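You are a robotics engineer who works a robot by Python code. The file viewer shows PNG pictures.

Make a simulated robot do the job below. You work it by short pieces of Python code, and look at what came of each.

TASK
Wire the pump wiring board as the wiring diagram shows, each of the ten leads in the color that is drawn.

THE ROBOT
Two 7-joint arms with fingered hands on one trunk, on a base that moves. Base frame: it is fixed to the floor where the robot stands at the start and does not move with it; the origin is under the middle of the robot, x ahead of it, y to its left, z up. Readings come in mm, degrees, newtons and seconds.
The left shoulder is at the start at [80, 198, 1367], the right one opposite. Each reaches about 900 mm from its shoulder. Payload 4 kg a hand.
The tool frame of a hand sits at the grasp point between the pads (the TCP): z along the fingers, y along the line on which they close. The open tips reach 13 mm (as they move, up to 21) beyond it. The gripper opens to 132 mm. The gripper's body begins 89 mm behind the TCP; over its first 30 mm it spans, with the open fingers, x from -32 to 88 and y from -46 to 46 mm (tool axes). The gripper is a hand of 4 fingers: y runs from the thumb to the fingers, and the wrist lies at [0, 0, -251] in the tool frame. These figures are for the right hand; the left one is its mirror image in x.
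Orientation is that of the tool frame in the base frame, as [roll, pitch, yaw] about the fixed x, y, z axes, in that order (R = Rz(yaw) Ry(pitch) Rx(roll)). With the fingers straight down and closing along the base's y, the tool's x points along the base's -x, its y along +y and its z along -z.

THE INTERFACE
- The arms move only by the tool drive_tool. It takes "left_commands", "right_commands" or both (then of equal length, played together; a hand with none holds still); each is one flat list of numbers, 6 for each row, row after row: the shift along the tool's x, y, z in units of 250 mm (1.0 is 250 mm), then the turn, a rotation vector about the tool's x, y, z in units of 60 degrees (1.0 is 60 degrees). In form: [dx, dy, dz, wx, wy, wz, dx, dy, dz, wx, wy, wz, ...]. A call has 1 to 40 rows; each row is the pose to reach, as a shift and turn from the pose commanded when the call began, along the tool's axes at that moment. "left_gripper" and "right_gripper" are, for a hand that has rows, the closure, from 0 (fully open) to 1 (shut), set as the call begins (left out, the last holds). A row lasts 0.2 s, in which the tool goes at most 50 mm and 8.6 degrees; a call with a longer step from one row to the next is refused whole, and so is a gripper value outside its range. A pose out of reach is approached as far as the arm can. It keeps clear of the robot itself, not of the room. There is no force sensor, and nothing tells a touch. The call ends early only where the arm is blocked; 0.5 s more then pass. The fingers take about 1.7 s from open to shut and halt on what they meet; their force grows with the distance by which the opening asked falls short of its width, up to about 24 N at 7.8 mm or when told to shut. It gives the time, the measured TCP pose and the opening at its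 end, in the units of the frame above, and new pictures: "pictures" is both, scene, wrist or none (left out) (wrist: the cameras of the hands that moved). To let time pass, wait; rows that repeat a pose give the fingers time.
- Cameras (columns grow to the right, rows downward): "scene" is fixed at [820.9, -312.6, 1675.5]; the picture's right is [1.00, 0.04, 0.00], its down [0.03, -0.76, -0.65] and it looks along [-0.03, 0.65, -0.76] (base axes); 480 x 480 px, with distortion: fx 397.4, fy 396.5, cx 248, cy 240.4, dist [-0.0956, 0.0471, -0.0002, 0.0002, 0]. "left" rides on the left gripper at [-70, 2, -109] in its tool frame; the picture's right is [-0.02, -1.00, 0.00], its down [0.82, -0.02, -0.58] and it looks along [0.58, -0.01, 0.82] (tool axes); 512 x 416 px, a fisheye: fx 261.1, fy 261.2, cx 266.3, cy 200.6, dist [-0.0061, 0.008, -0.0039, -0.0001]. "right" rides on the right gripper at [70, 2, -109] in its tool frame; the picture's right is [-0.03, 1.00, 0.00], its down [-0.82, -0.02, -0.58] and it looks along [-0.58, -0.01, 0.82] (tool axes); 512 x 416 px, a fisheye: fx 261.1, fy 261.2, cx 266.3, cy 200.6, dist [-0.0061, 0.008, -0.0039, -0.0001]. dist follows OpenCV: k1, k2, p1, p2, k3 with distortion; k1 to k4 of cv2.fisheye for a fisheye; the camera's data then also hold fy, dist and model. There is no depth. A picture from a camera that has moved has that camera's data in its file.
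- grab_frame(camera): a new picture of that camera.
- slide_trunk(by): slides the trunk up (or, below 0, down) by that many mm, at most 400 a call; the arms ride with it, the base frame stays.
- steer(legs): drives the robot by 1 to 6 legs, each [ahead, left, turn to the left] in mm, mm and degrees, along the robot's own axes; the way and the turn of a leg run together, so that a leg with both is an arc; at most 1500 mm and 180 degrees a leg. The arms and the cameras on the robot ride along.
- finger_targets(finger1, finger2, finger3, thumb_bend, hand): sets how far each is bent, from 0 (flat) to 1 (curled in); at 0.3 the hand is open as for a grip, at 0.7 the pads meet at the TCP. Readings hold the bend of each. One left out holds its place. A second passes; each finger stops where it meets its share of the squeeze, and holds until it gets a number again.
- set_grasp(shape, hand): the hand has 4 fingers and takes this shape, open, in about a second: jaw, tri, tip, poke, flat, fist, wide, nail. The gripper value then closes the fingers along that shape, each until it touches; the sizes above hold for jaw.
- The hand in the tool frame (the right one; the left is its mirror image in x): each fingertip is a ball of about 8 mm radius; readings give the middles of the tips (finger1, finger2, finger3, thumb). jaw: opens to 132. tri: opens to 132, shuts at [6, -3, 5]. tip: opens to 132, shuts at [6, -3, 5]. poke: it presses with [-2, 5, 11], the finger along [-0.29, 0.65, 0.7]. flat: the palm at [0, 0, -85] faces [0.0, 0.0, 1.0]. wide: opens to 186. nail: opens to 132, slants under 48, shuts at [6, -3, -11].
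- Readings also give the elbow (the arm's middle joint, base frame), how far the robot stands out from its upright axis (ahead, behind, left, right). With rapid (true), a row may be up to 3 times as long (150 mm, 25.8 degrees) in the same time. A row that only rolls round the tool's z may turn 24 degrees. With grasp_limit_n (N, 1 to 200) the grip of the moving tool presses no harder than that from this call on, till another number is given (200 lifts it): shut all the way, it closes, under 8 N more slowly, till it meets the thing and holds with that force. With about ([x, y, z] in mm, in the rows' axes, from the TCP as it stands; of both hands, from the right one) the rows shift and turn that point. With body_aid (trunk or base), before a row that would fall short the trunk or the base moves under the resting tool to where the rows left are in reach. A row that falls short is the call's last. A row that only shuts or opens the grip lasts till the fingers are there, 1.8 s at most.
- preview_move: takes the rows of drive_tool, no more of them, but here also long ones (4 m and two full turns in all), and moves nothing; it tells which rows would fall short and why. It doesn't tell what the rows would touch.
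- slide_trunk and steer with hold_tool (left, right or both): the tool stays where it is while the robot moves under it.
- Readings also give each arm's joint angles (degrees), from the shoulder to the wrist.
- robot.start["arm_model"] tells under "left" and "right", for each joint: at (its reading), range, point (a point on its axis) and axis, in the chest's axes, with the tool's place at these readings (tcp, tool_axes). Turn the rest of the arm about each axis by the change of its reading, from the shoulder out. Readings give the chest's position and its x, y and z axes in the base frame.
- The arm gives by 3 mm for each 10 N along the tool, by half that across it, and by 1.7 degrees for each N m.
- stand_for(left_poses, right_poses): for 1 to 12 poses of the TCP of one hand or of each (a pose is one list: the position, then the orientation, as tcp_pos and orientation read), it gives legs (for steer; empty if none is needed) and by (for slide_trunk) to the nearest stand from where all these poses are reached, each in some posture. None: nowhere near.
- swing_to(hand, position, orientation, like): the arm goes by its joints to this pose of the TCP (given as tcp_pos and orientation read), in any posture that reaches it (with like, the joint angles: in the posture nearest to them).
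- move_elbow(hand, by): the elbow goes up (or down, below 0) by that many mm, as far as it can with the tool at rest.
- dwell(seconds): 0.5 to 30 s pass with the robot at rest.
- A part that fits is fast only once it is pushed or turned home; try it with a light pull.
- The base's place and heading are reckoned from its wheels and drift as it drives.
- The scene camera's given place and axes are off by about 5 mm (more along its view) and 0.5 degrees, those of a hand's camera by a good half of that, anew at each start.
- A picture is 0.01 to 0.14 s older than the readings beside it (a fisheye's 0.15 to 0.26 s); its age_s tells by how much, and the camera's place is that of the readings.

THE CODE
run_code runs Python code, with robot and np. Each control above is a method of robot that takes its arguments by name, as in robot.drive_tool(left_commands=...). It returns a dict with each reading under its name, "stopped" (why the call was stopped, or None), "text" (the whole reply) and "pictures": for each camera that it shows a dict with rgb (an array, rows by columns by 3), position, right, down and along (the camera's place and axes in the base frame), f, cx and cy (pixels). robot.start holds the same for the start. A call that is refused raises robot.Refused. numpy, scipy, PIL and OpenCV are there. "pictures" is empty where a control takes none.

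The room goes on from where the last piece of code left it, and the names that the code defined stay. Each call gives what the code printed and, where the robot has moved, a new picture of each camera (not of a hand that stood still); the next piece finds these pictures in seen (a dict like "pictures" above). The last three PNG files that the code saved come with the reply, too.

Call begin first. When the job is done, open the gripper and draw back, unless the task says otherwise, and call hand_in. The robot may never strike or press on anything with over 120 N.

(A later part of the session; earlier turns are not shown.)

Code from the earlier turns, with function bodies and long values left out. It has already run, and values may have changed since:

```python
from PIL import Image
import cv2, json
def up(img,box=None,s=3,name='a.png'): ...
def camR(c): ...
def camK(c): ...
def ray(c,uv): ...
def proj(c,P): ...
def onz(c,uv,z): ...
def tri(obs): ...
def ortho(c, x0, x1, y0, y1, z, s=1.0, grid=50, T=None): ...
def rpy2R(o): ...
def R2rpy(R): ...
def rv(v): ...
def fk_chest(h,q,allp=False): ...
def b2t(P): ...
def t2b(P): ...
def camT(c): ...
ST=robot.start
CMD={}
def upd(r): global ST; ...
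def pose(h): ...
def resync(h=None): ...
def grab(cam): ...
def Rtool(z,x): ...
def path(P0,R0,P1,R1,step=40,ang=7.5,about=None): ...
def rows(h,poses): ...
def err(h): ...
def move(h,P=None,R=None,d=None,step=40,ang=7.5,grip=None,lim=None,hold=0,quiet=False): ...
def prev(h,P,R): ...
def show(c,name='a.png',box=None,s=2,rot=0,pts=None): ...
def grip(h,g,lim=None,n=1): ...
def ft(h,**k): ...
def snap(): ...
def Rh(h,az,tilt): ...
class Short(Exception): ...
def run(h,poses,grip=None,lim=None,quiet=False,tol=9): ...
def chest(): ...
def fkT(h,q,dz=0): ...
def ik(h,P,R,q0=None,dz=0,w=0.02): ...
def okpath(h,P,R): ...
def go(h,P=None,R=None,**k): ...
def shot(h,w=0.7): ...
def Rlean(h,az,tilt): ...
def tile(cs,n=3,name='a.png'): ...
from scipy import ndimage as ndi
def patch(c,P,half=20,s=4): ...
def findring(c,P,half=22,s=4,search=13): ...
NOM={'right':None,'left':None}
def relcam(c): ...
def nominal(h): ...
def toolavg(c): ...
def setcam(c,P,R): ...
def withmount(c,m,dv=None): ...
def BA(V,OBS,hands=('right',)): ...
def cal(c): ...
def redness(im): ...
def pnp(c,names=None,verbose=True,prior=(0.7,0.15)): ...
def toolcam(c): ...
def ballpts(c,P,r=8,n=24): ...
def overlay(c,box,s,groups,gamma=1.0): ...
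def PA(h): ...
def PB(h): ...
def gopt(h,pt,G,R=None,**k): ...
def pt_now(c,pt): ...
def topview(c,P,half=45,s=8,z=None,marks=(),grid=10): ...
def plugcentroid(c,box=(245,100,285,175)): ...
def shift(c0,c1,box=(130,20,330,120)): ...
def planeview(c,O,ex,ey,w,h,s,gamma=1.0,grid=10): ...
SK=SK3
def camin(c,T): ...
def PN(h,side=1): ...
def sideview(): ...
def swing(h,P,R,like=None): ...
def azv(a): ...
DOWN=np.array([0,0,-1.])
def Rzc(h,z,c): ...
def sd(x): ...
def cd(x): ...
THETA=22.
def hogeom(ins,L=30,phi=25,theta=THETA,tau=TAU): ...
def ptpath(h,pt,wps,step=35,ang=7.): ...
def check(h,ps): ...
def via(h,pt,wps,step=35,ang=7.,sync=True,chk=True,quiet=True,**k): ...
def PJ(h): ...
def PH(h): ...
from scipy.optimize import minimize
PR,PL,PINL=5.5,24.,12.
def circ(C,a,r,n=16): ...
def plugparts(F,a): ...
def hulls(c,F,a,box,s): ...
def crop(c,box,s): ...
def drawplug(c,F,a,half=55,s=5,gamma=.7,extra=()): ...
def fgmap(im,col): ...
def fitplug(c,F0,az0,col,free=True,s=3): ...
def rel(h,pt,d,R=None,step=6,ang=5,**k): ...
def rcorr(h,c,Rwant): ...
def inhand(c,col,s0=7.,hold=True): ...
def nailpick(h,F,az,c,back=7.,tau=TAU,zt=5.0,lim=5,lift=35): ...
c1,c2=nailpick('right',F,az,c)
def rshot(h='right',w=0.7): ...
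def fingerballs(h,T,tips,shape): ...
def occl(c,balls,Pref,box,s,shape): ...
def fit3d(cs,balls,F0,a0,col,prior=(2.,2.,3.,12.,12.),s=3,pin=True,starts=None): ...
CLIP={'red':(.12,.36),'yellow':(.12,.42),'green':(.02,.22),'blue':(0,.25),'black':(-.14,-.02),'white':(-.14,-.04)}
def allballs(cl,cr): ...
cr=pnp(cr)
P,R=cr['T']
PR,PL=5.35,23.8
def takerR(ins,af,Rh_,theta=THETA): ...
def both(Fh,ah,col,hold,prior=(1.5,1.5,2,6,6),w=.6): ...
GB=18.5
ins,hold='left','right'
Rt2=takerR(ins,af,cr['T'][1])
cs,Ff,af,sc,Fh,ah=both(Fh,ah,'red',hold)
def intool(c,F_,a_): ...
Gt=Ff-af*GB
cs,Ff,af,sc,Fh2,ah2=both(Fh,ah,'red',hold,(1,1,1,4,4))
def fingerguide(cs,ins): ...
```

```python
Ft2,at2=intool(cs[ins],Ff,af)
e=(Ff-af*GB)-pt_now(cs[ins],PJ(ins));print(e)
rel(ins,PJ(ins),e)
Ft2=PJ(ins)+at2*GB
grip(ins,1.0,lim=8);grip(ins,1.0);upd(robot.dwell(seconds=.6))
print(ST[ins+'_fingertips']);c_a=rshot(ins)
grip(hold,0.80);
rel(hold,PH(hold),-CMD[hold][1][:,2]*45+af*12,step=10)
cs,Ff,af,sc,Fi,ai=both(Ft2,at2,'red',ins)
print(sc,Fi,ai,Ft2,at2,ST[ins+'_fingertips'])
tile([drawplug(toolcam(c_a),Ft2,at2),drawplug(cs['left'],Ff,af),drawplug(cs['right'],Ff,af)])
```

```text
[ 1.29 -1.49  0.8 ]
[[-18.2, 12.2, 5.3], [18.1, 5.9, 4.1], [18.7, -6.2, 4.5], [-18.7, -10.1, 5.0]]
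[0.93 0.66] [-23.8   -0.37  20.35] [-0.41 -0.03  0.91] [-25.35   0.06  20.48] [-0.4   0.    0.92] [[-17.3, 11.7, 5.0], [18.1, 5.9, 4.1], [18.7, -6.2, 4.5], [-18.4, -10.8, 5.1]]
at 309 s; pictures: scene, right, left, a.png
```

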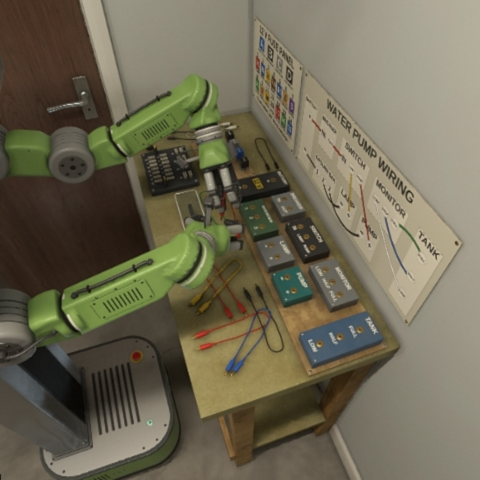

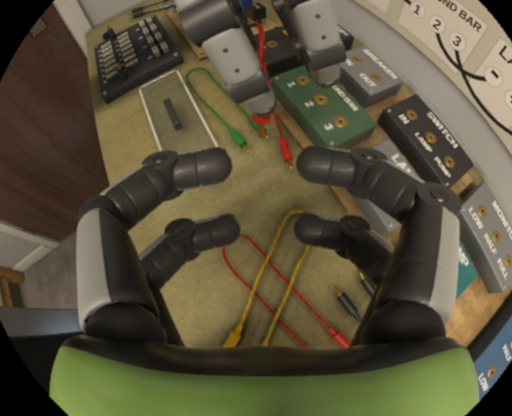

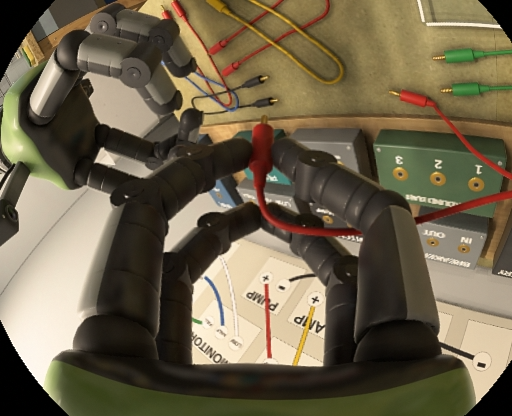

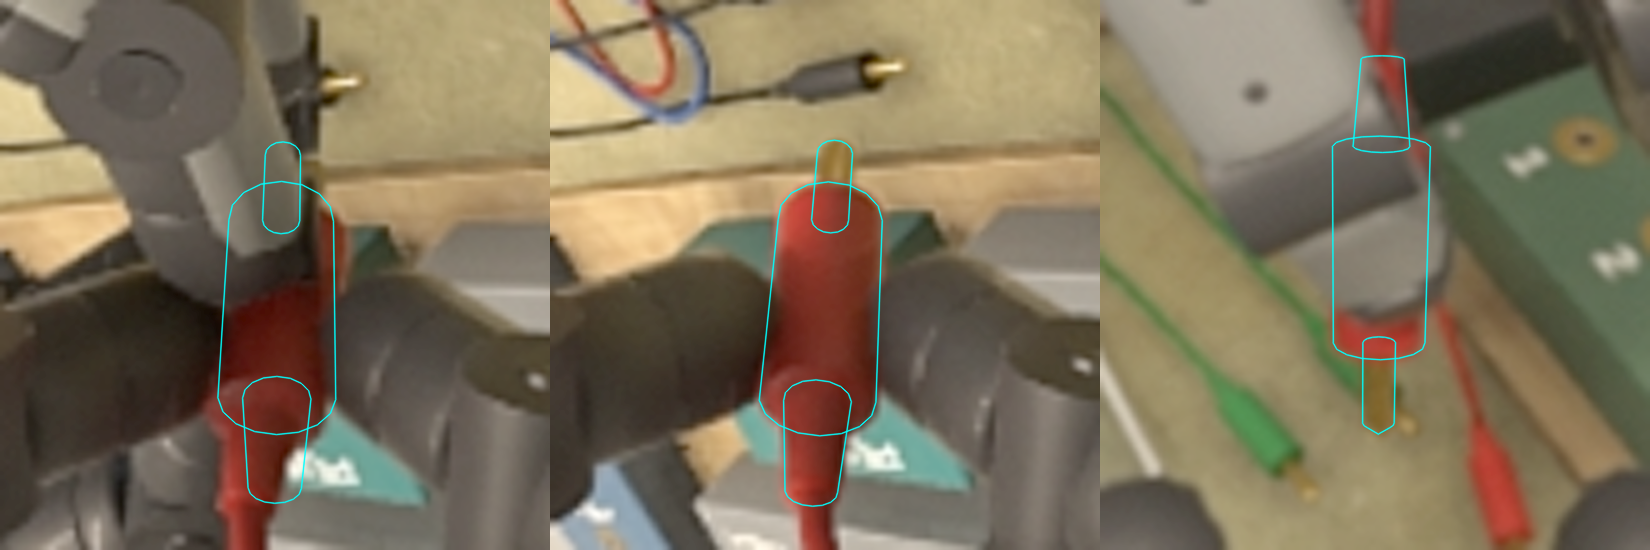

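```python
def insR(h,ai,L):
    "hand orientation that stands the plug upright, fingers leaning toward azimuth L"
    z=np.array([0,0,1.]);wt=z-ai*(z@ai);wt/=np.linalg.norm(wt)
    A=np.array([ai,wt,np.cross(ai,wt)]).T;w_=azv(L);B=np.array([DOWN,w_,np.cross(DOWN,w_)]).T
    return B@A.T
via('right',PH('right'),[([130,300,1020],None)])
tip=Fi+ai*PINL;Ri=insR('left',ai,-30);S_=SK['BrIN']
via('left',tip,[([250,430,980],Ri),(S_+[0,0,45],Ri),(S_+[0,0,12],Ri)],step=15,ang=5,quiet=False)
c=pnp(rshot('left'));P,R=c['T'];print(P+R@tip-S_)
Image.fromarray(drawplug(c,P+R@Fi,R@ai,half=70,extra=[S_])).save('a.png')
```

```text
left at [392.24 478.83 944.5 ] err [-1.39 -0.76  0.67] [ 0.37 -0.12  0.18] gap 4.7 q [-1.6, 25.0, 36.1, 40.2, 39.9, -95.4, -85.4]
pnp ['B+', 'BrIN', 'BrOUT', 'SwIN', 'SwL', 'SwP', 'G3', 'L-', 'L+'] [ 0.1  -0.32 -0.26  0.   -0.04 -0.05] res 0.58
[-1.29 -1.   12.77]
at 316 s; pictures: scene, right, left, a.png
```

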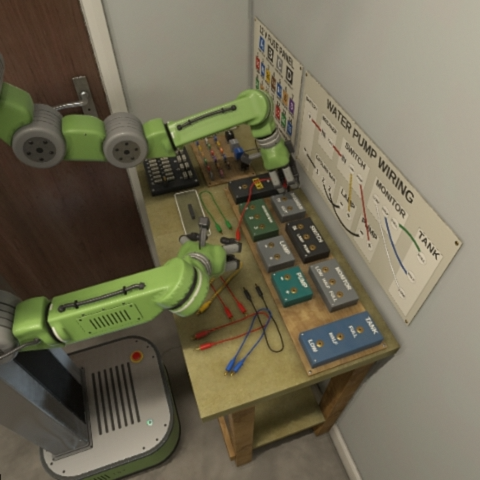

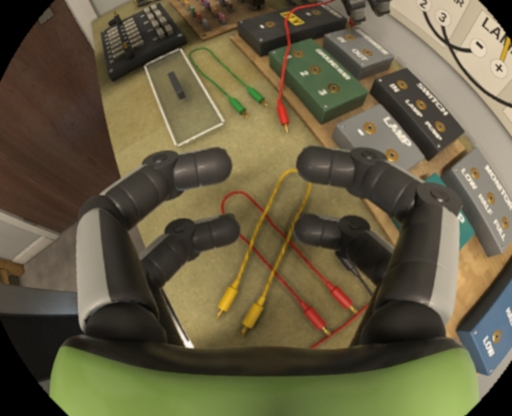

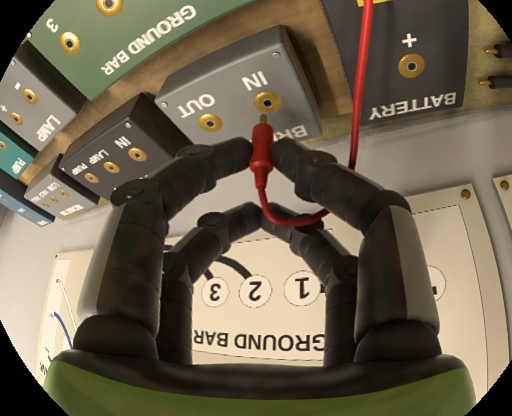

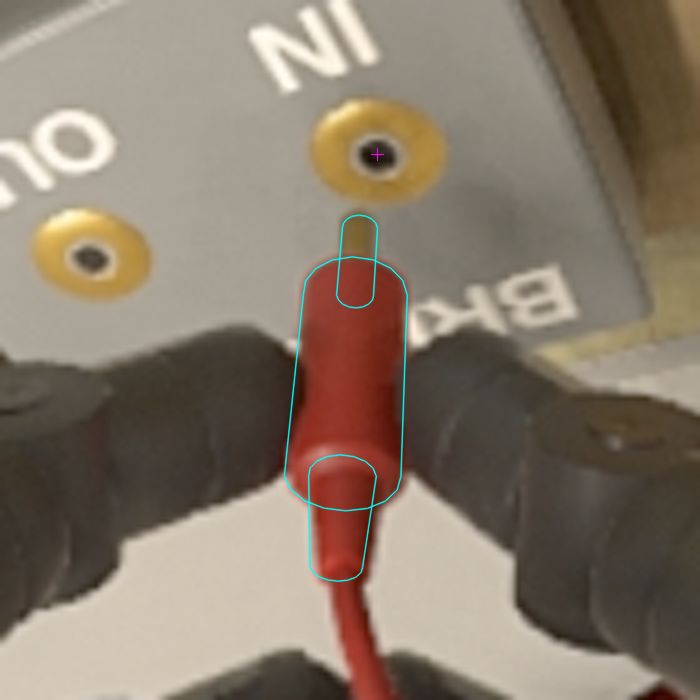

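```python
def ownfit(c,Fi,ai,col,prior=(.7,.7,.7,2.5,2.5)):
    h=c['hand'];tc=toolcam(c);balls=fingerballs(h,(np.zeros(3),np.eye(3)),c['tips'][h],c['shape'][h]);balls[:,3]-=1
    return fit3d([tc],balls,Fi,ai,col,prior)
F2,a2,sc=ownfit(c,Fi,ai,'red');print(F2,a2,sc,F2+a2*PINL,tip)
Fi,ai=F2,a2;tip=Fi+ai*PINL
for tz in (5,2,2):
    P,R=c['T'];e=S_+[0,0,tz]-(P+R@tip)
    rel('left',tip,e,step=3)
    c=pnp(rshot('left'),verbose=False);P,R=c['T'];print(P+R@tip-S_,R@ai)
Image.fromarray(drawplug(c,P+R@Fi,R@ai,half=50,s=7,extra=[S_])).save('a.png')
```

```text
[-23.3   -0.43  20.79] [-0.38 -0.02  0.92] [0.94] [-27.87  -0.61  31.88] [-28.71  -0.74  31.3 ]
[ 1.78 -0.21  5.32] [ 0.03 -0.02 -1.  ]
[-0.23  0.32  2.91] [ 0.03 -0.02 -1.  ]
[-0.15  0.13  2.25] [ 0.03 -0.02 -1.  ]
at 321 s; pictures: scene, left, a.png
```

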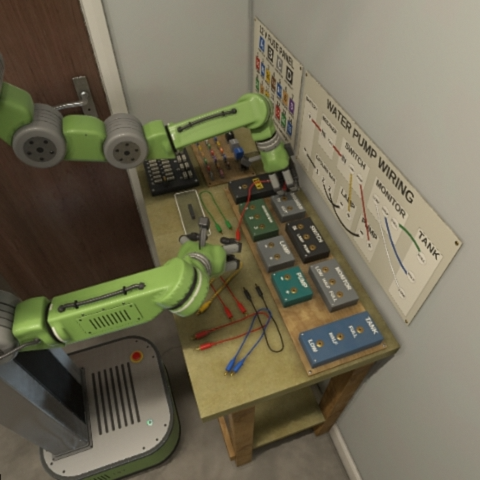

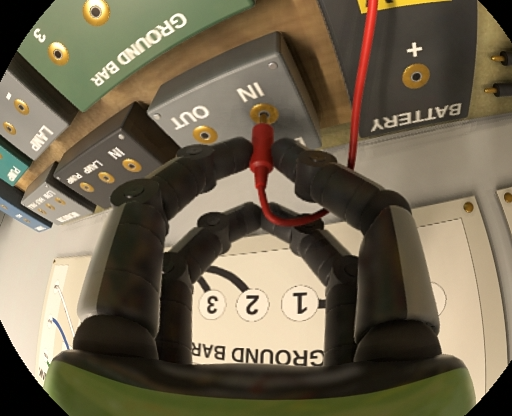

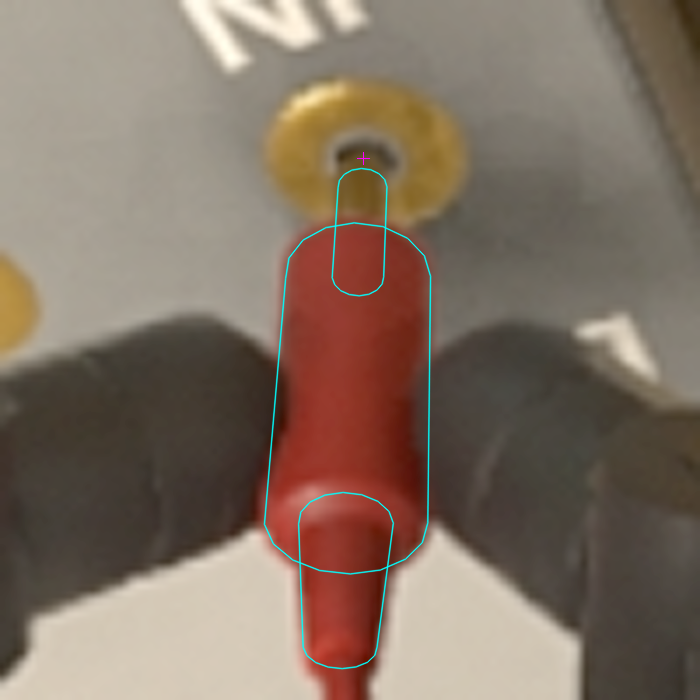

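```python
ims=[]
for dz in (-3,-3):
    rel('left',tip,np.r_[azv(-30)[:2]*0.3,dz],step=1.5)
    c=pnp(rshot('left'),verbose=False);P,R=c['T'];print(P+R@tip-S_,err('left')[0],ST['left_fingertips'])
    ims.append(drawplug(c,P+R@Fi,R@ai,half=50,s=6,extra=[S_]))
tile(ims)
```

```text
[ 0.86 -0.54 -1.64] [ 1.01 -0.09  1.28] [[-17.3, 11.7, 5.0], [18.1, 5.9, 4.1], [18.7, -6.2, 4.5], [-18.4, -10.8, 5.1]]
[ 1.23 -0.08 -4.23] [-0.09 -0.68  1.28] [[-18.5, 10.2, 5.0], [18.1, 5.9, 4.1], [18.7, -6.2, 4.5], [-18.4, -10.8, 5.1]]
at 324 s; pictures: scene, left, a.png
```

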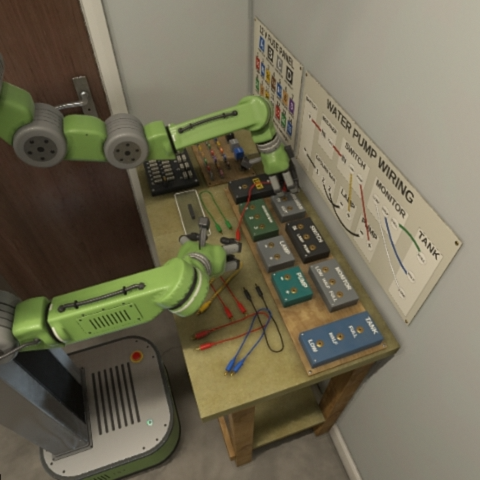

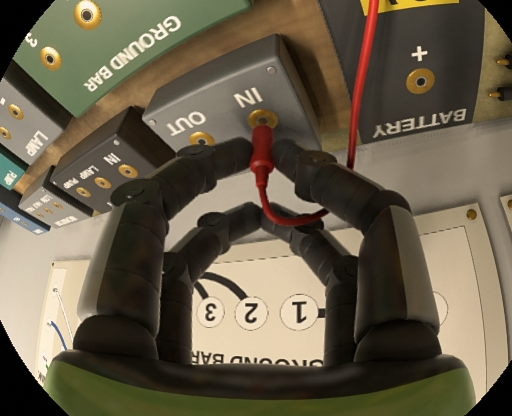

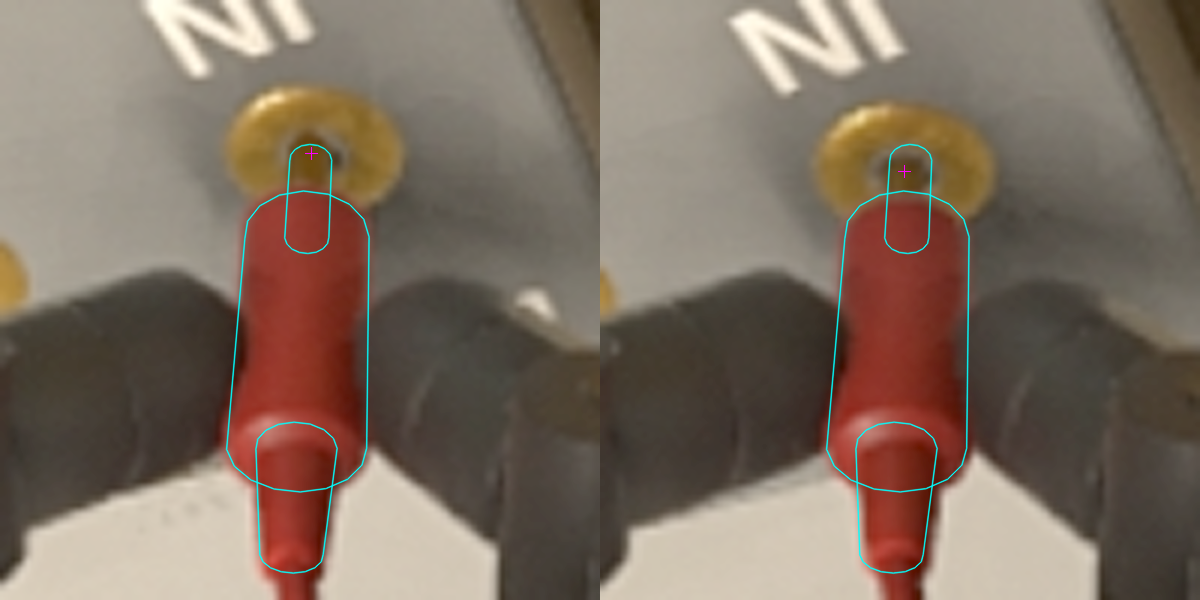

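```python
ims=[]
grip('left',1.0,lim=20,n=3)
for dz in (-4.5,-4.5,-2):
    rel('left',tip,[0,0,dz],step=1.5)
    c=pnp(rshot('left'),verbose=False);P,R=c['T'];print(P+R@tip-S_,err('left')[0],ST['left_fingertips'])
    ims.append(drawplug(c,S_,DOWN,half=45,s=6,extra=[S_]))
tile(ims)
```

```text
[ 0.67 -0.1  -6.63] [-1.18 -0.45  4.08] [[-18.5, 10.2, 5.0], [18.1, 5.1, 4.2], [18.2, -4.8, 4.9], [-18.9, -9.4, 4.4]]
[ 1.06 -0.87 -9.35] [ 0.1  -0.22  5.98] [[-18.5, 10.2, 5.0], [18.1, 5.1, 4.2], [18.2, -4.8, 4.9], [-18.6, -10.2, 3.6]]
[  1.65  -0.94 -10.43] [ 0.76 -1.24  4.98] [[-18.5, 10.2, 5.0], [18.1, 5.1, 4.2], [18.2, -4.8, 4.9], [-18.6, -10.2, 3.6]]
at 329 s; pictures: scene, left, a.png
```

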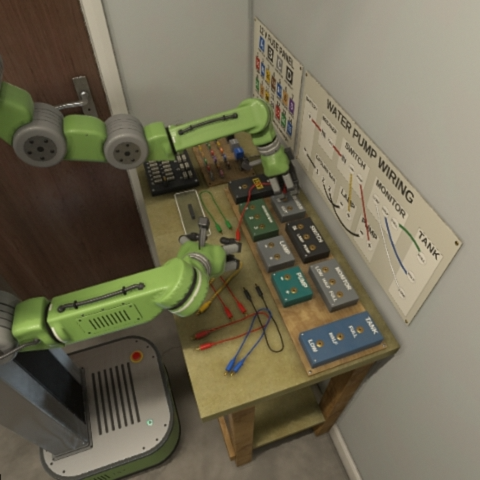

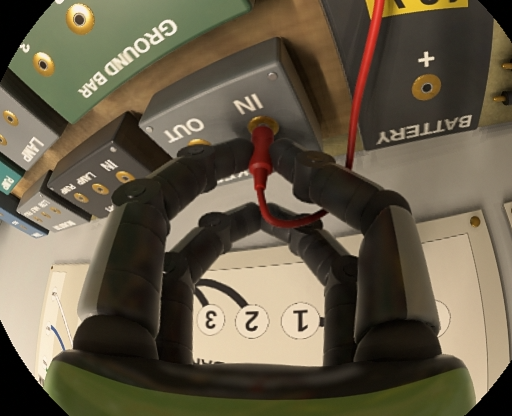

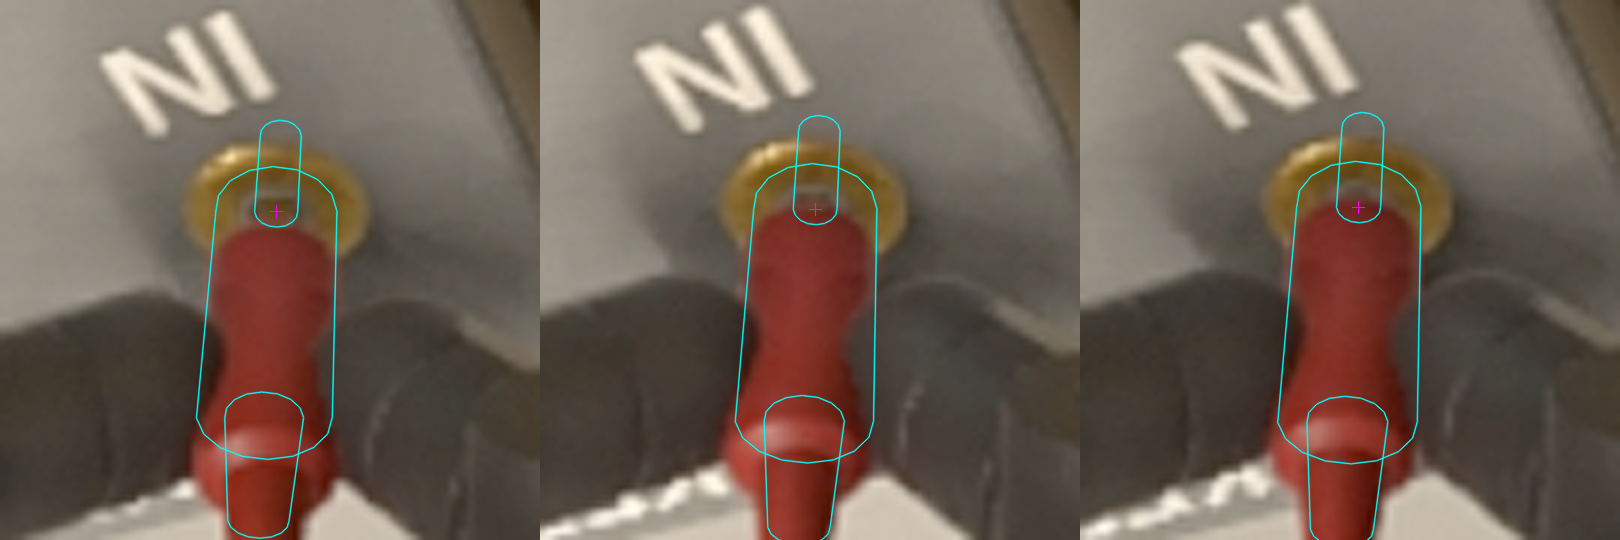

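```python
ims=[]
for dz in (-3,-3):
    rel('left',tip,[-.5,.3,dz],step=1.5,tol=14)
    c=pnp(rshot('left'),verbose=False);P,R=c['T'];print(P+R@tip-S_,err('left'),ST['left_fingertips'])
    ims.append(drawplug(c,S_,DOWN,half=45,s=6,extra=[S_]))
tile(ims)
```

```text
[  1.41  -0.99 -11.29] (array([1.64, 0.46, 7.88]), array([ 0.41, -0.47,  0.26])) [[-18.5, 10.2, 5.0], [18.1, 5.1, 4.2], [18.2, -4.8, 4.9], [-18.6, -10.2, 3.6]]
[  1.45  -0.94 -12.13] (array([ 2.02, -2.27, 10.88]), array([ 0.53, -0.64,  0.05])) [[-18.4, 10.5, 3.9], [18.1, 5.1, 4.2], [18.2, -4.8, 4.9], [-18.6, -10.2, 3.6]]
at 333 s; pictures: scene, a.png
```

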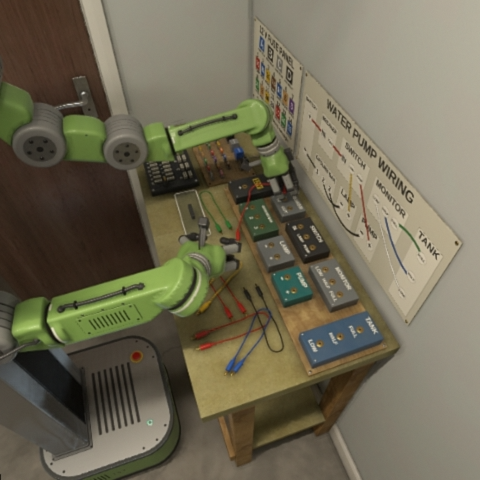

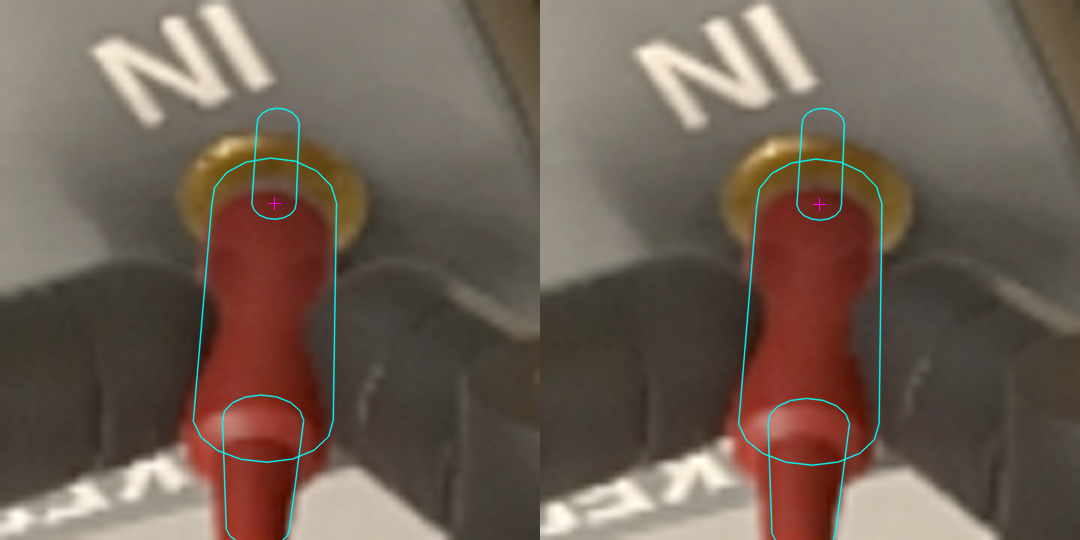

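```python
rel('left',tip,[0,0,8.5],step=3,tol=14)
c=pnp(rshot('left'),verbose=False);P,R=c['T'];print(P+R@tip-S_,err('left'))
def lookpose(h,target,az,elev,dist,off=0):
    "camera-down pose whose camera sees the target from azimuth az; the optical axis is raised by off degrees"
    d=-azv(az)*cd(elev)-np.array([0,0,sd(elev)]);C=np.array(target,float)-d*dist
    R=Rlean(h,az+180,90-elev-35.3+off);return C-R@NOM[h][0],R
P_,R_=lookpose('right',S_,245,33,215,25);print(P_,P_+R_@[88*1,0,-100])
via('right',np.zeros(3),[([150,300,1030],Rh('right',120,0)),([170,330,1030],Rh('right',180,0)),(None,R_),(P_,R_)])
c2=pnp(rshot('right'))
tile([drawplug(c,S_,DOWN,half=45,s=6,extra=[S_]),drawplug(c2,S_,DOWN,half=34,s=8)])
```

```text
[  1.14  -0.86 -11.46] (array([ 1.91, -2.01,  3.08]), array([ 0.33, -0.43,  0.22]))
[360.26 436.18 985.01] [304.   315.53 989.55]
PREVIEW right 40 right hand would fall short: row 33, 34, 35, 36, 37, 38, 39, 40 (row 33: joint 3, 7 at its end (1 is at the shoulder); short by 1.0 mm and 66.0 degrees; another posture of the arm reaches the last pose; with body_aid the robot looks for a place from which the rows are in reach)
Traceback (most recent call last):
  File "code54", line 9, in <module>
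    via('right',np.zeros(3),[([150,300,1030],Rh('right',120,0)),([170,330,1030],Rh('right',180,0)),(None,R_),(P_,R_)])
    ~~~^^^^^^^^^^^^^^^^^^^^^^^^^^^^^^^^^^^^^^^^^^^^^^^^^^^^^^^^^^^^^^^^^^^^^^^^^^^^^^^^^^^^^^^^^^^^^^^^^^^^^^^^^^^^^^^
  File "code39", line 34, in via
    if chk and not check(h,ps): raise Short()
                                ^^^^^^^^^^^^^
Short
at 335 s; pictures: scene
```

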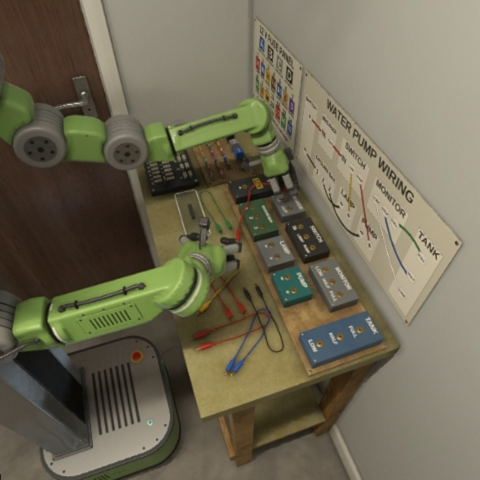

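```python
rel('left',tip,[0,0,1.5],tol=14)
grip('left',0.86,lim=200);upd(robot.dwell(seconds=.5))
c=pnp(rshot('left'),verbose=False);P,R=c['T'];print(P+R@tip-S_,err('left'))
def seatfit(c,S_,col):
    h=c['hand'];balls=fingerballs(h,c['T'],c['tips'][h],c['shape'][h])
    best=None
    uv=proj(c,S_+[0,0,12]);half=45;box=np.r_[uv-half,uv+half].round().astype(int);s=4
    v=np.clip(fgmap(crop(c,box,s),col),*CLIP[col]);ok=~occl(c,balls,S_+[0,0,12],box,s,v.shape);K=np.ones((15,15),np.uint8)
    def un(x):
        a=np.array([-np.tan(np.radians(x[1])),-np.tan(np.radians(x[2])),-1]);a/=np.linalg.norm(a);return S_-a*x[0],a
    def cost(x):
        F,a=un(x);hs=hulls(c,F,a,box,s);M=np.zeros(v.shape,np.uint8)
        for hl in hs[:2]: cv2.fillConvexPoly(M,hl,255,cv2.LINE_AA,4)
        Pn=np.zeros(v.shape,np.uint8);q=np.r_[circ(F-a*(PL+10),a,2.2),circ(F-a*(PL+16),a,3)]
        cv2.fillConvexPoly(Pn,cv2.convexHull((((proj(c,q)-box[:2]+.5)*s-.5)*16).astype(np.int32)),255,cv2.LINE_AA,4)
        D=(cv2.dilate(M,K)>0)&ok&((Pn==0)|(M>128));return -np.corrcoef(M[D].astype(float),v[D])[0,1]+1e-4*(x[1]**2+x[2]**2)
    x=min([np.array([z,0,0.]) for z in range(0,12,2)],key=cost)
    for st in (1.5,.5): x=minimize(cost,x,method='Nelder-Mead',options=dict(initial_simplex=np.r_[[x],x+np.diag([st,2*st,2*st])],xatol=.05,fatol=1e-4)).x
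    return x,-cost(x),un(x)
x,sc,(F_,a_)=seatfit(c,S_,'red');print(x,sc)
tile([drawplug(c,S_,DOWN,half=45,s=6,extra=[S_]),drawplug(c,F_,a_,half=45,s=6,extra=[S_])])
```

```text
[  0.11  -0.06 -11.24] (array([-0.5 , -1.03,  2.28]), array([ 0.41, -0.25,  0.22]))
[2.78 0.71 0.65] 0.9274396718812525
at 338 s; pictures: scene, left, a.png
```

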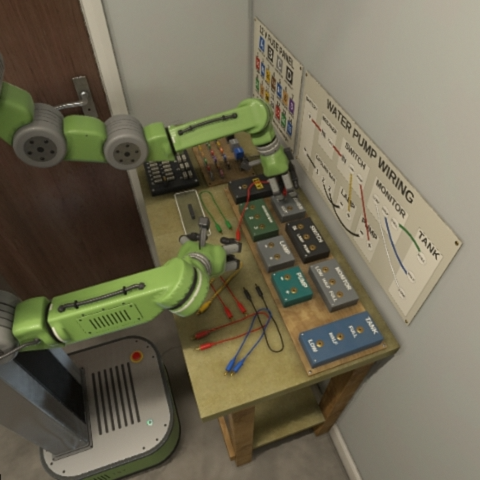

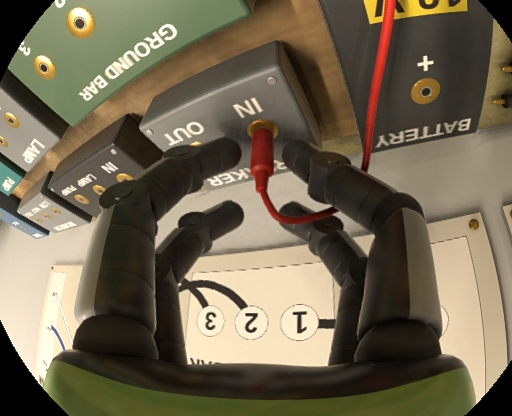

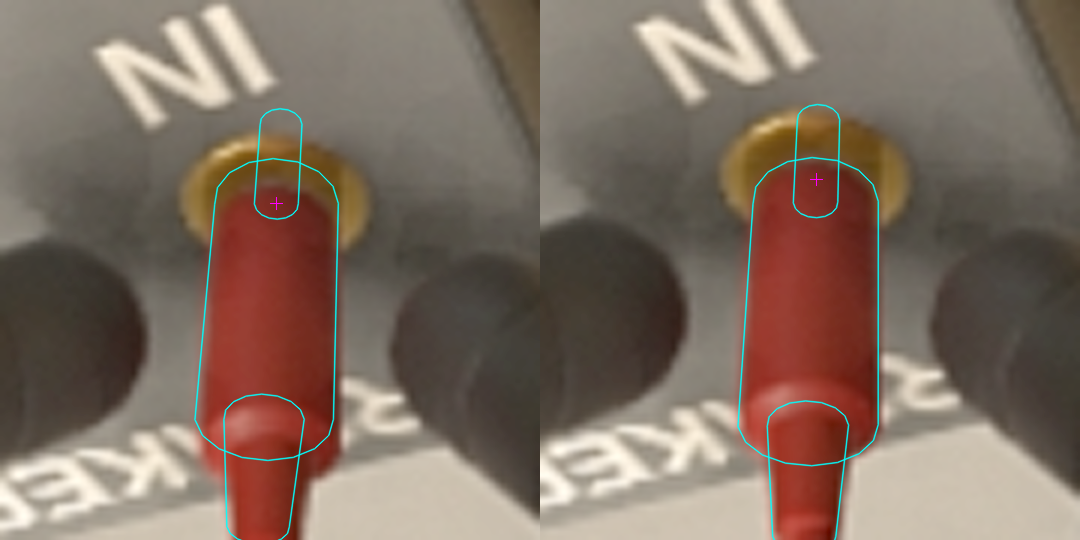

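```python
G_=S_+[0,0,2.8+19]
rel('left',PJ('left'),G_-pt_now(c,PJ('left')),step=3)
grip('left',1.0,lim=200);grip('left',1.0)
ims=[]
for dz in (0,-5,-4,-3):
    if dz: rel('left',tip,[0,0,dz],step=1.5,tol=16)
    c=pnp(rshot('left'),verbose=False);x,sc,(F_,a_)=seatfit(c,S_,'red')
    print(pt_now(c,PJ('left'))-S_,err('left')[0],x,round(sc,2),ST['left_fingertips'])
    ims.append(drawplug(c,S_,DOWN,half=40,s=5,extra=[S_]))
rel('left',tip,[0,0,9],step=3,tol=16)
tile(ims,4)
```

```text
[-0.59  0.53 21.12] [-0.49 -0.38  1.17] [ 4.48 -4.76  2.45] 0.93 [[-17.4, 10.3, 5.4], [18.0, 5.2, 4.5], [18.2, -5.1, 5.4], [-18.2, -10.6, 4.6]]
[-0.04  0.9  20.18] [0.32 1.34 5.37] [ 4.78 -4.62  3.27] 0.94 [[-17.4, 10.3, 5.4], [18.0, 5.2, 4.5], [18.2, -5.1, 5.4], [-18.1, -8.3, 4.6]]
[-0.22  0.53 19.8 ] [0.04 0.92 9.07] [ 4.33 -3.66  1.68] 0.93 [[-17.4, 10.3, 5.4], [18.0, 5.2, 4.5], [18.2, -5.1, 5.4], [-18.1, -8.3, 4.6]]
[-0.1   0.15 17.8 ] [0.53 0.29 9.57] [ 2.02 -3.03  0.55] 0.9 [[-17.4, 10.3, 5.4], [18.0, 5.2, 4.5], [18.2, -5.1, 5.4], [-18.1, -8.3, 4.6]]
at 350 s; pictures: scene, left, a.png
```

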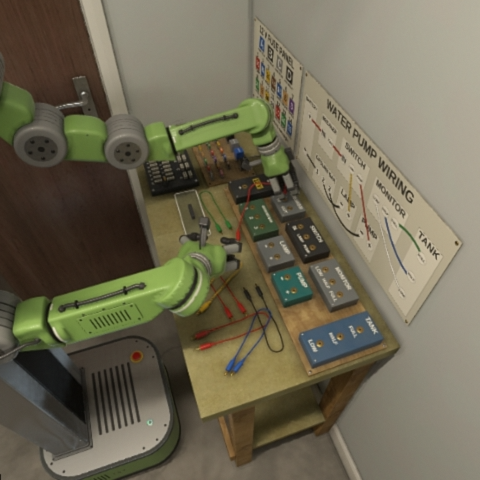

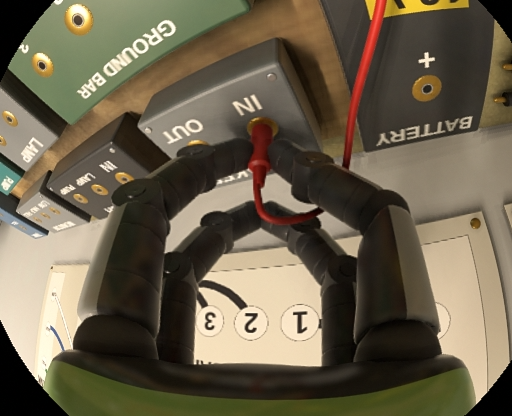

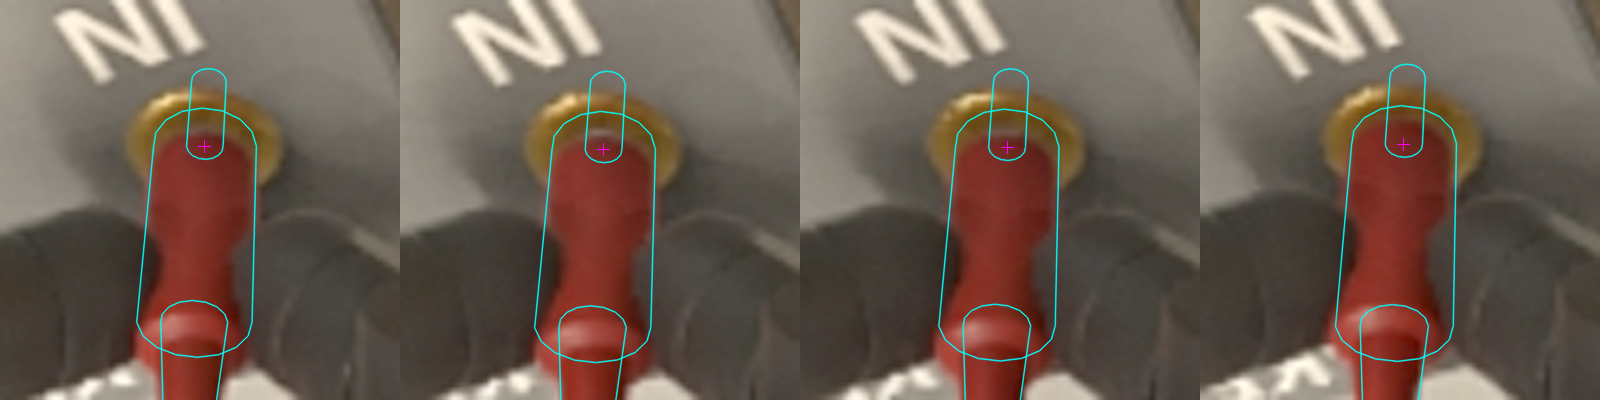

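```python
rel('left',tip,[0,0,1.5],tol=16)
grip('left',0.86);upd(robot.dwell(seconds=.5))
c=pnp(rshot('left'));x,sc,(F_,a_)=seatfit(c,S_,'red');print(x,sc)
ims=[drawplug(c,S_,DOWN,half=45,s=6,extra=[S_])]
grip('left',0.7)
G_=pt_now(c,PJ('left'))
via('left',PJ('left'),[(G_+[0,0,12]-azv(-30)*5,Rlean('left',-30,40)),(G_+[0,0,8]-azv(-30)*5,Rlean('left',-30,46))],step=8,ang=4)
c=pnp(rshot('left'));x,sc,(F_,a_)=seatfit(c,S_,'red');print(x,sc,c['position']-S_)
ims.append(drawplug(c,S_,DOWN,half=45,s=6,extra=[S_]));ims.append(drawplug(c,S_+[0,0,100],DOWN,half=1,s=1)*0)
uv=proj(c,S_);ims[2]=np.array(show(c,None,(uv[0]-25,uv[1]-20,uv[0]+25,uv[1]+30),10.8))
tile(ims)
```

```text
pnp ['B+', 'G2', 'G3'] [ 1.   -1.49  0.15  0.08 -0.04 -0.12] res 0.25
[ 1.17  0.54 -0.45] 0.9120161306837022
pnp ['BrOUT', 'G2', 'G3', 'L-'] [ 1.25  0.18  1.31 -0.09 -0.09 -0.01] res 0.14
[1.43 3.79 1.9 ] 0.9076794294733607 [-103.65   60.72   69.21]
at 358 s; pictures: scene, left, a.png
```

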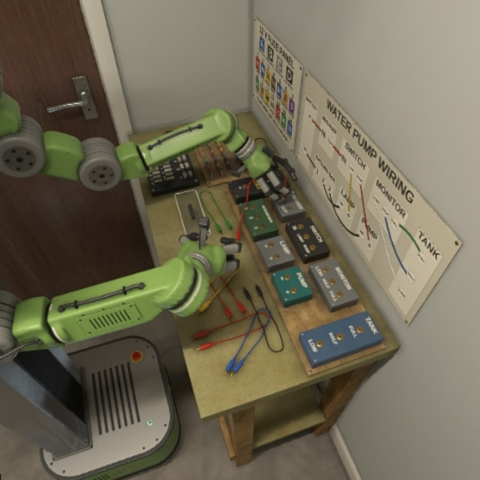

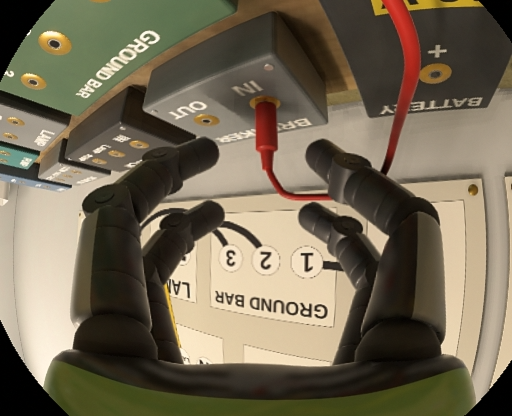

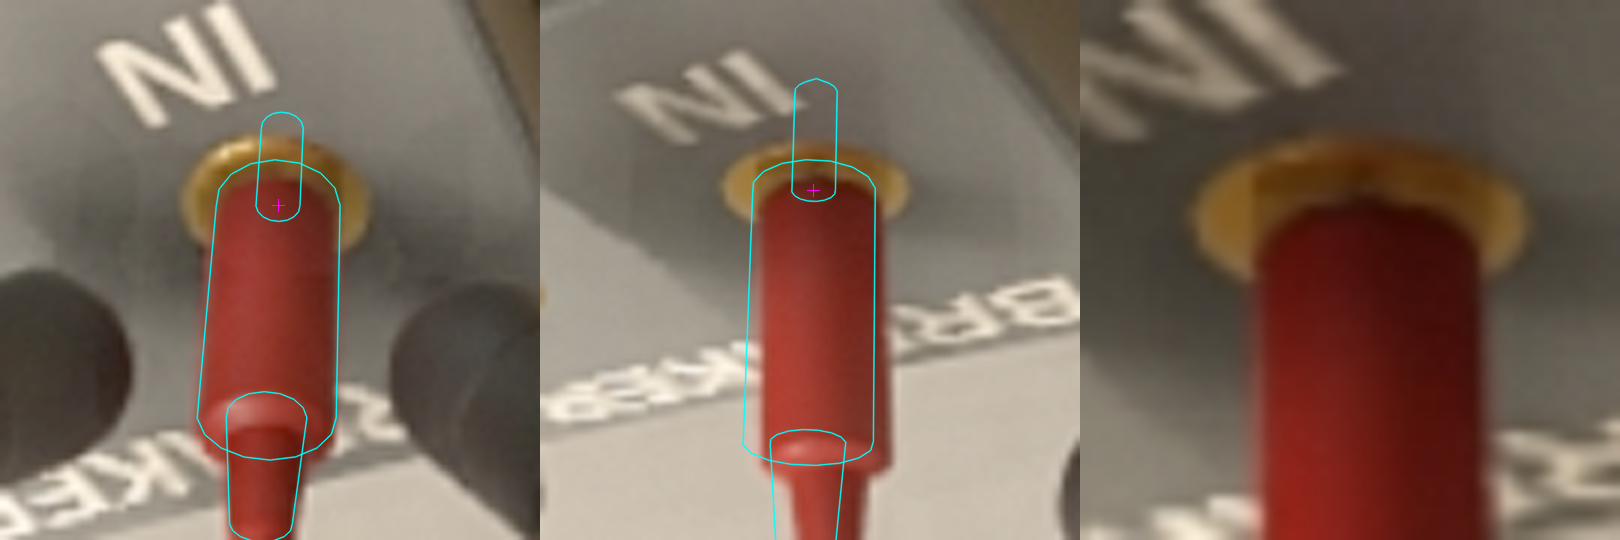

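```python
def ringoff(c,S_):
    "fit the visible part of the ring itself, to take out pose error"
    im,g=patch(c,S_,13,6);f=im.astype(float);y=(np.minimum(f[...,0],f[...,1]*1.35)-f[...,2])/(f.sum(-1)/3+30)
    d=c['position']-S_;d=d[:2]/np.linalg.norm(d[:2]);a0=np.arctan2(d[1],d[0]);ang=a0+np.radians(np.linspace(-105,105,43))
    def val(x,r):
        n=x[0]+r*np.cos(ang);u=x[1]+r*np.sin(ang);return ndi.map_coordinates(y,[(13-n)*6,(13-u)*6],order=1)
    cost=lambda x:-(val(x,x[2]-.8)-val(x,x[2]+.8)).mean()+0.02*(x[2]-8.1)**2
    x=min([np.array([i,j,8.1]) for i in np.arange(-3,3.1,1) for j in np.arange(-3,3.1,1)],key=cost)
    x=minimize(cost,x,method='Nelder-Mead',options=dict(initial_simplex=np.r_[[x],x+np.eye(3)*.5],xatol=.02,fatol=1e-5)).x
    return np.r_[x[:2],0],x[2],-cost(x)
def seat(h,S_,col,c=None):
    c=pnp(rshot(h) if c is None else c,verbose=False);o,r,q=ringoff(c,S_);x,sc,(F_,a_)=seatfit(c,S_+o,col)
    print('seat: proud %.1f tilt %.0f %.0f score %.2f ring'%(*x,sc),o[:2],round(r,1),round(q,2));return c,o,x,F_,a_
via('left',PJ('left'),[(S_+[0,0,30],Ri)],step=8,ang=4);grip('left',0.86)
c=pnp(rshot('left'),verbose=False)
rel('left',PJ('left'),S_+[0,0,1.4+19]-pt_now(c,PJ('left')),step=3)
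c,o,x,F_,a_=seat('left',S_,'red');print(pt_now(c,PJ('left'))-S_-o)
grip('left',1.0,lim=200);grip('left',1.0)
rel('left',tip,[0,0,-14],step=1.5,tol=18);upd(robot.dwell(seconds=1));print(err('left')[0],ST['left_fingertips'])
c1=pnp(rshot('left'),verbose=False);print(pt_now(c1,PJ('left'))-S_)
rel('left',tip,[0,0,11],step=3,tol=18)
grip('left',0.86);c2,o2,x,F_,a_=seat('left',S_,'red')
tile([drawplug(c,S_+o,DOWN,half=45,s=6),drawplug(c1,S_+ringoff(c1,S_)[0],DOWN,half=45,s=6),drawplug(c2,S_+o2,DOWN,half=45,s=6)])
```

```text
seat: proud 0.8 tilt 4 1 score 0.92 ring [-0.27 -0.08] 8.1 0.42
[-0.38 -0.04 19.94]
[0.78 0.99 9.41] [[-17.7, 9.4, 5.0], [17.3, 5.3, 5.1], [18.6, -4.7, 4.5], [-18.2, -10.5, 4.4]]
[-0.12 -0.38 15.93]
seat: proud -0.1 tilt -0 0 score 0.94 ring [-0.42 -0.08] 8.0 0.44
at 374 s; pictures: scene, left, a.png
```

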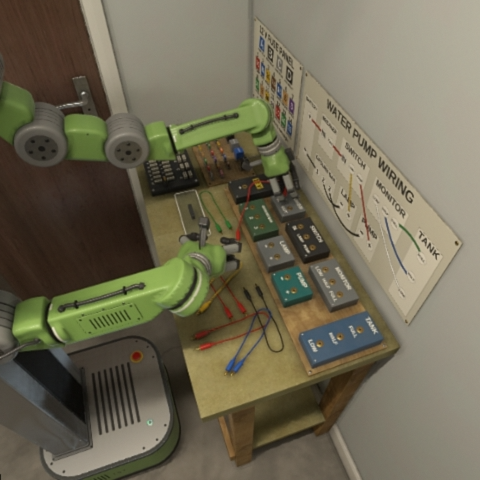

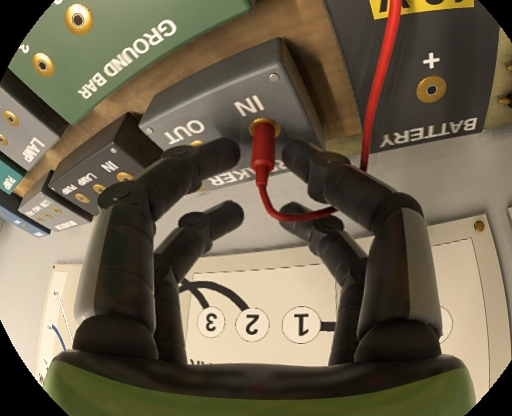

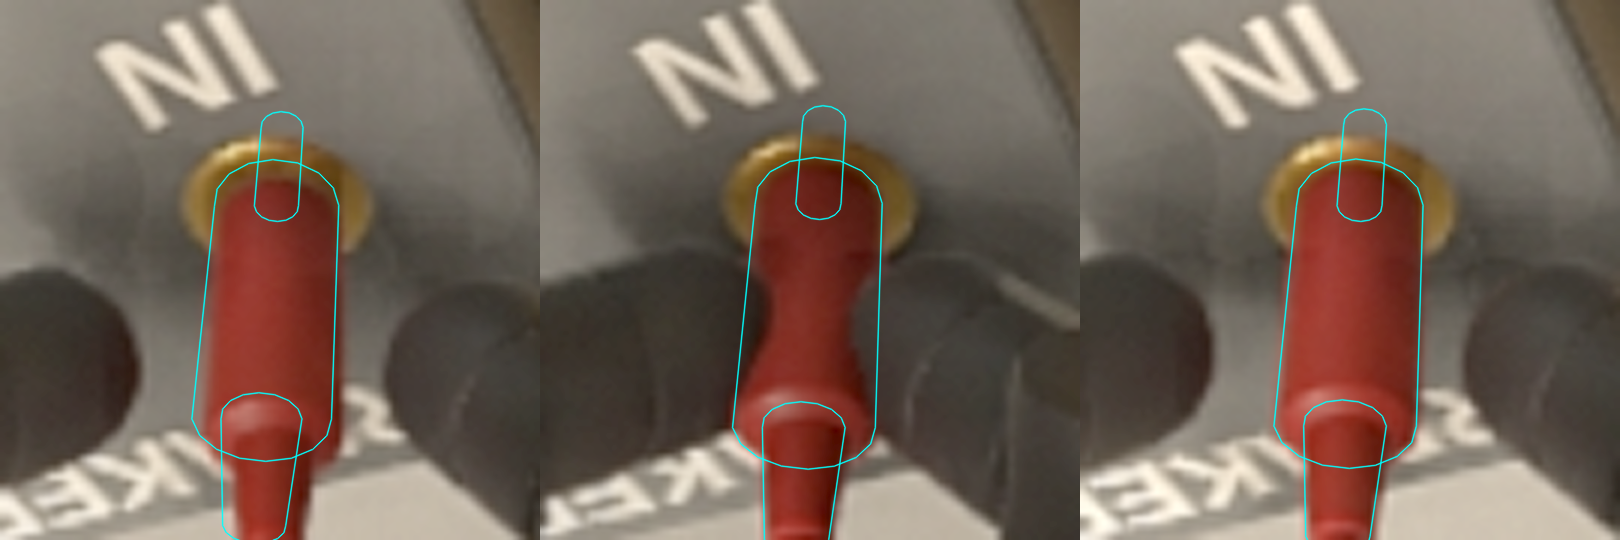

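```python
rel('left',PJ('left'),S_+o2+[0,0,18]-pt_now(c2,PJ('left')),step=3)
grip('left',1.0,lim=200);grip('left',1.0);e0=err('left')[0]
rel('left',tip,[0,0,3],step=1.5);c1=pnp(rshot('left'),verbose=False);print(e0,err('left')[0],pt_now(c1,PJ('left'))-S_)
rel('left',tip,[0,0,-3],step=1.5)
grip('left',0.86);c2,o2,x,F_,a_=seat('left',S_,'red')
tile([drawplug(c1,S_+ringoff(c1,S_)[0],DOWN,half=45,s=6),drawplug(c2,S_+o2,DOWN,half=45,s=6)])
```

```text
[ 1.11  0.04 -0.54] [ 1.83 -0.03 -2.44] [ 0.25  0.28 18.74]
seat: proud 0.3 tilt 1 -0 score 0.93 ring [-0.21 -0.09] 8.0 0.42
at 381 s; pictures: scene, a.png
```

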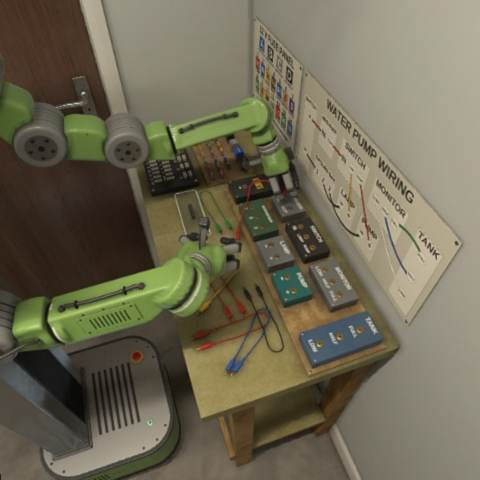

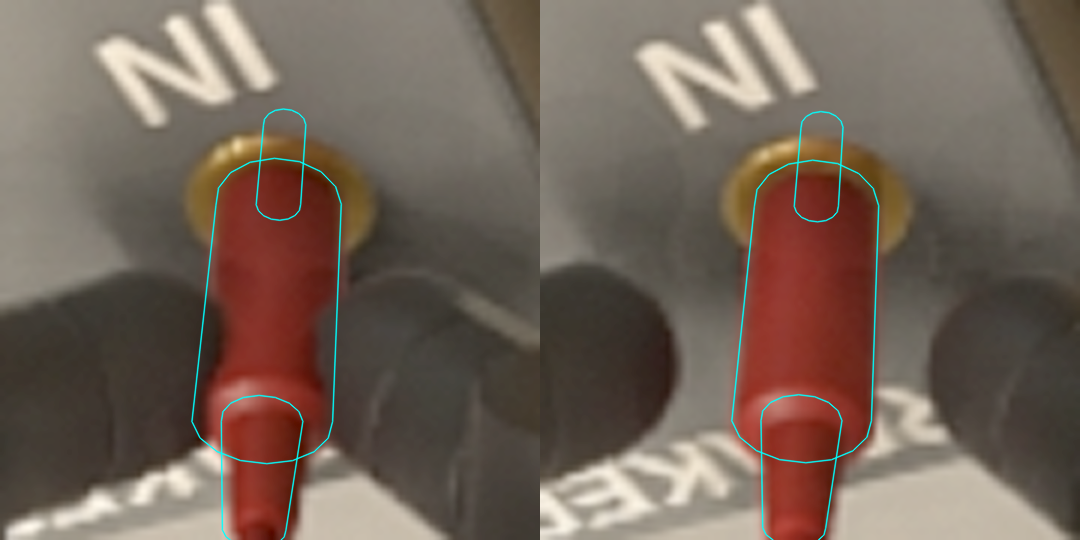

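```python
grip('left',1.0,lim=200);grip('left',1.0)
rel('left',tip,[0,0,-11],step=2,tol=18);rel('left',tip,[0,0,9],step=3,tol=18)
grip('left',0.86);c2,o2,x,F_,a_=seat('left',S_,'red')
im0=drawplug(c2,S_+o2,DOWN,half=45,s=4.6)
rel('left',PJ('left'),-CMD['left'][1][:,2]*28,step=8)
grip('left',0.62);c3=rshot('left')
rel('left',PJ('left'),-CMD['left'][1][:,2]*45,step=10);c4=rshot('left')
rel('left',PJ('left'),-CMD['left'][1][:,2]*60,step=10)
tile([im0,c3,c4])
```

```text
seat: proud -0.5 tilt 0 0 score 0.93 ring [-0.21 -0.07] 8.0 0.42
at 394 s; pictures: scene, left, a.png
```

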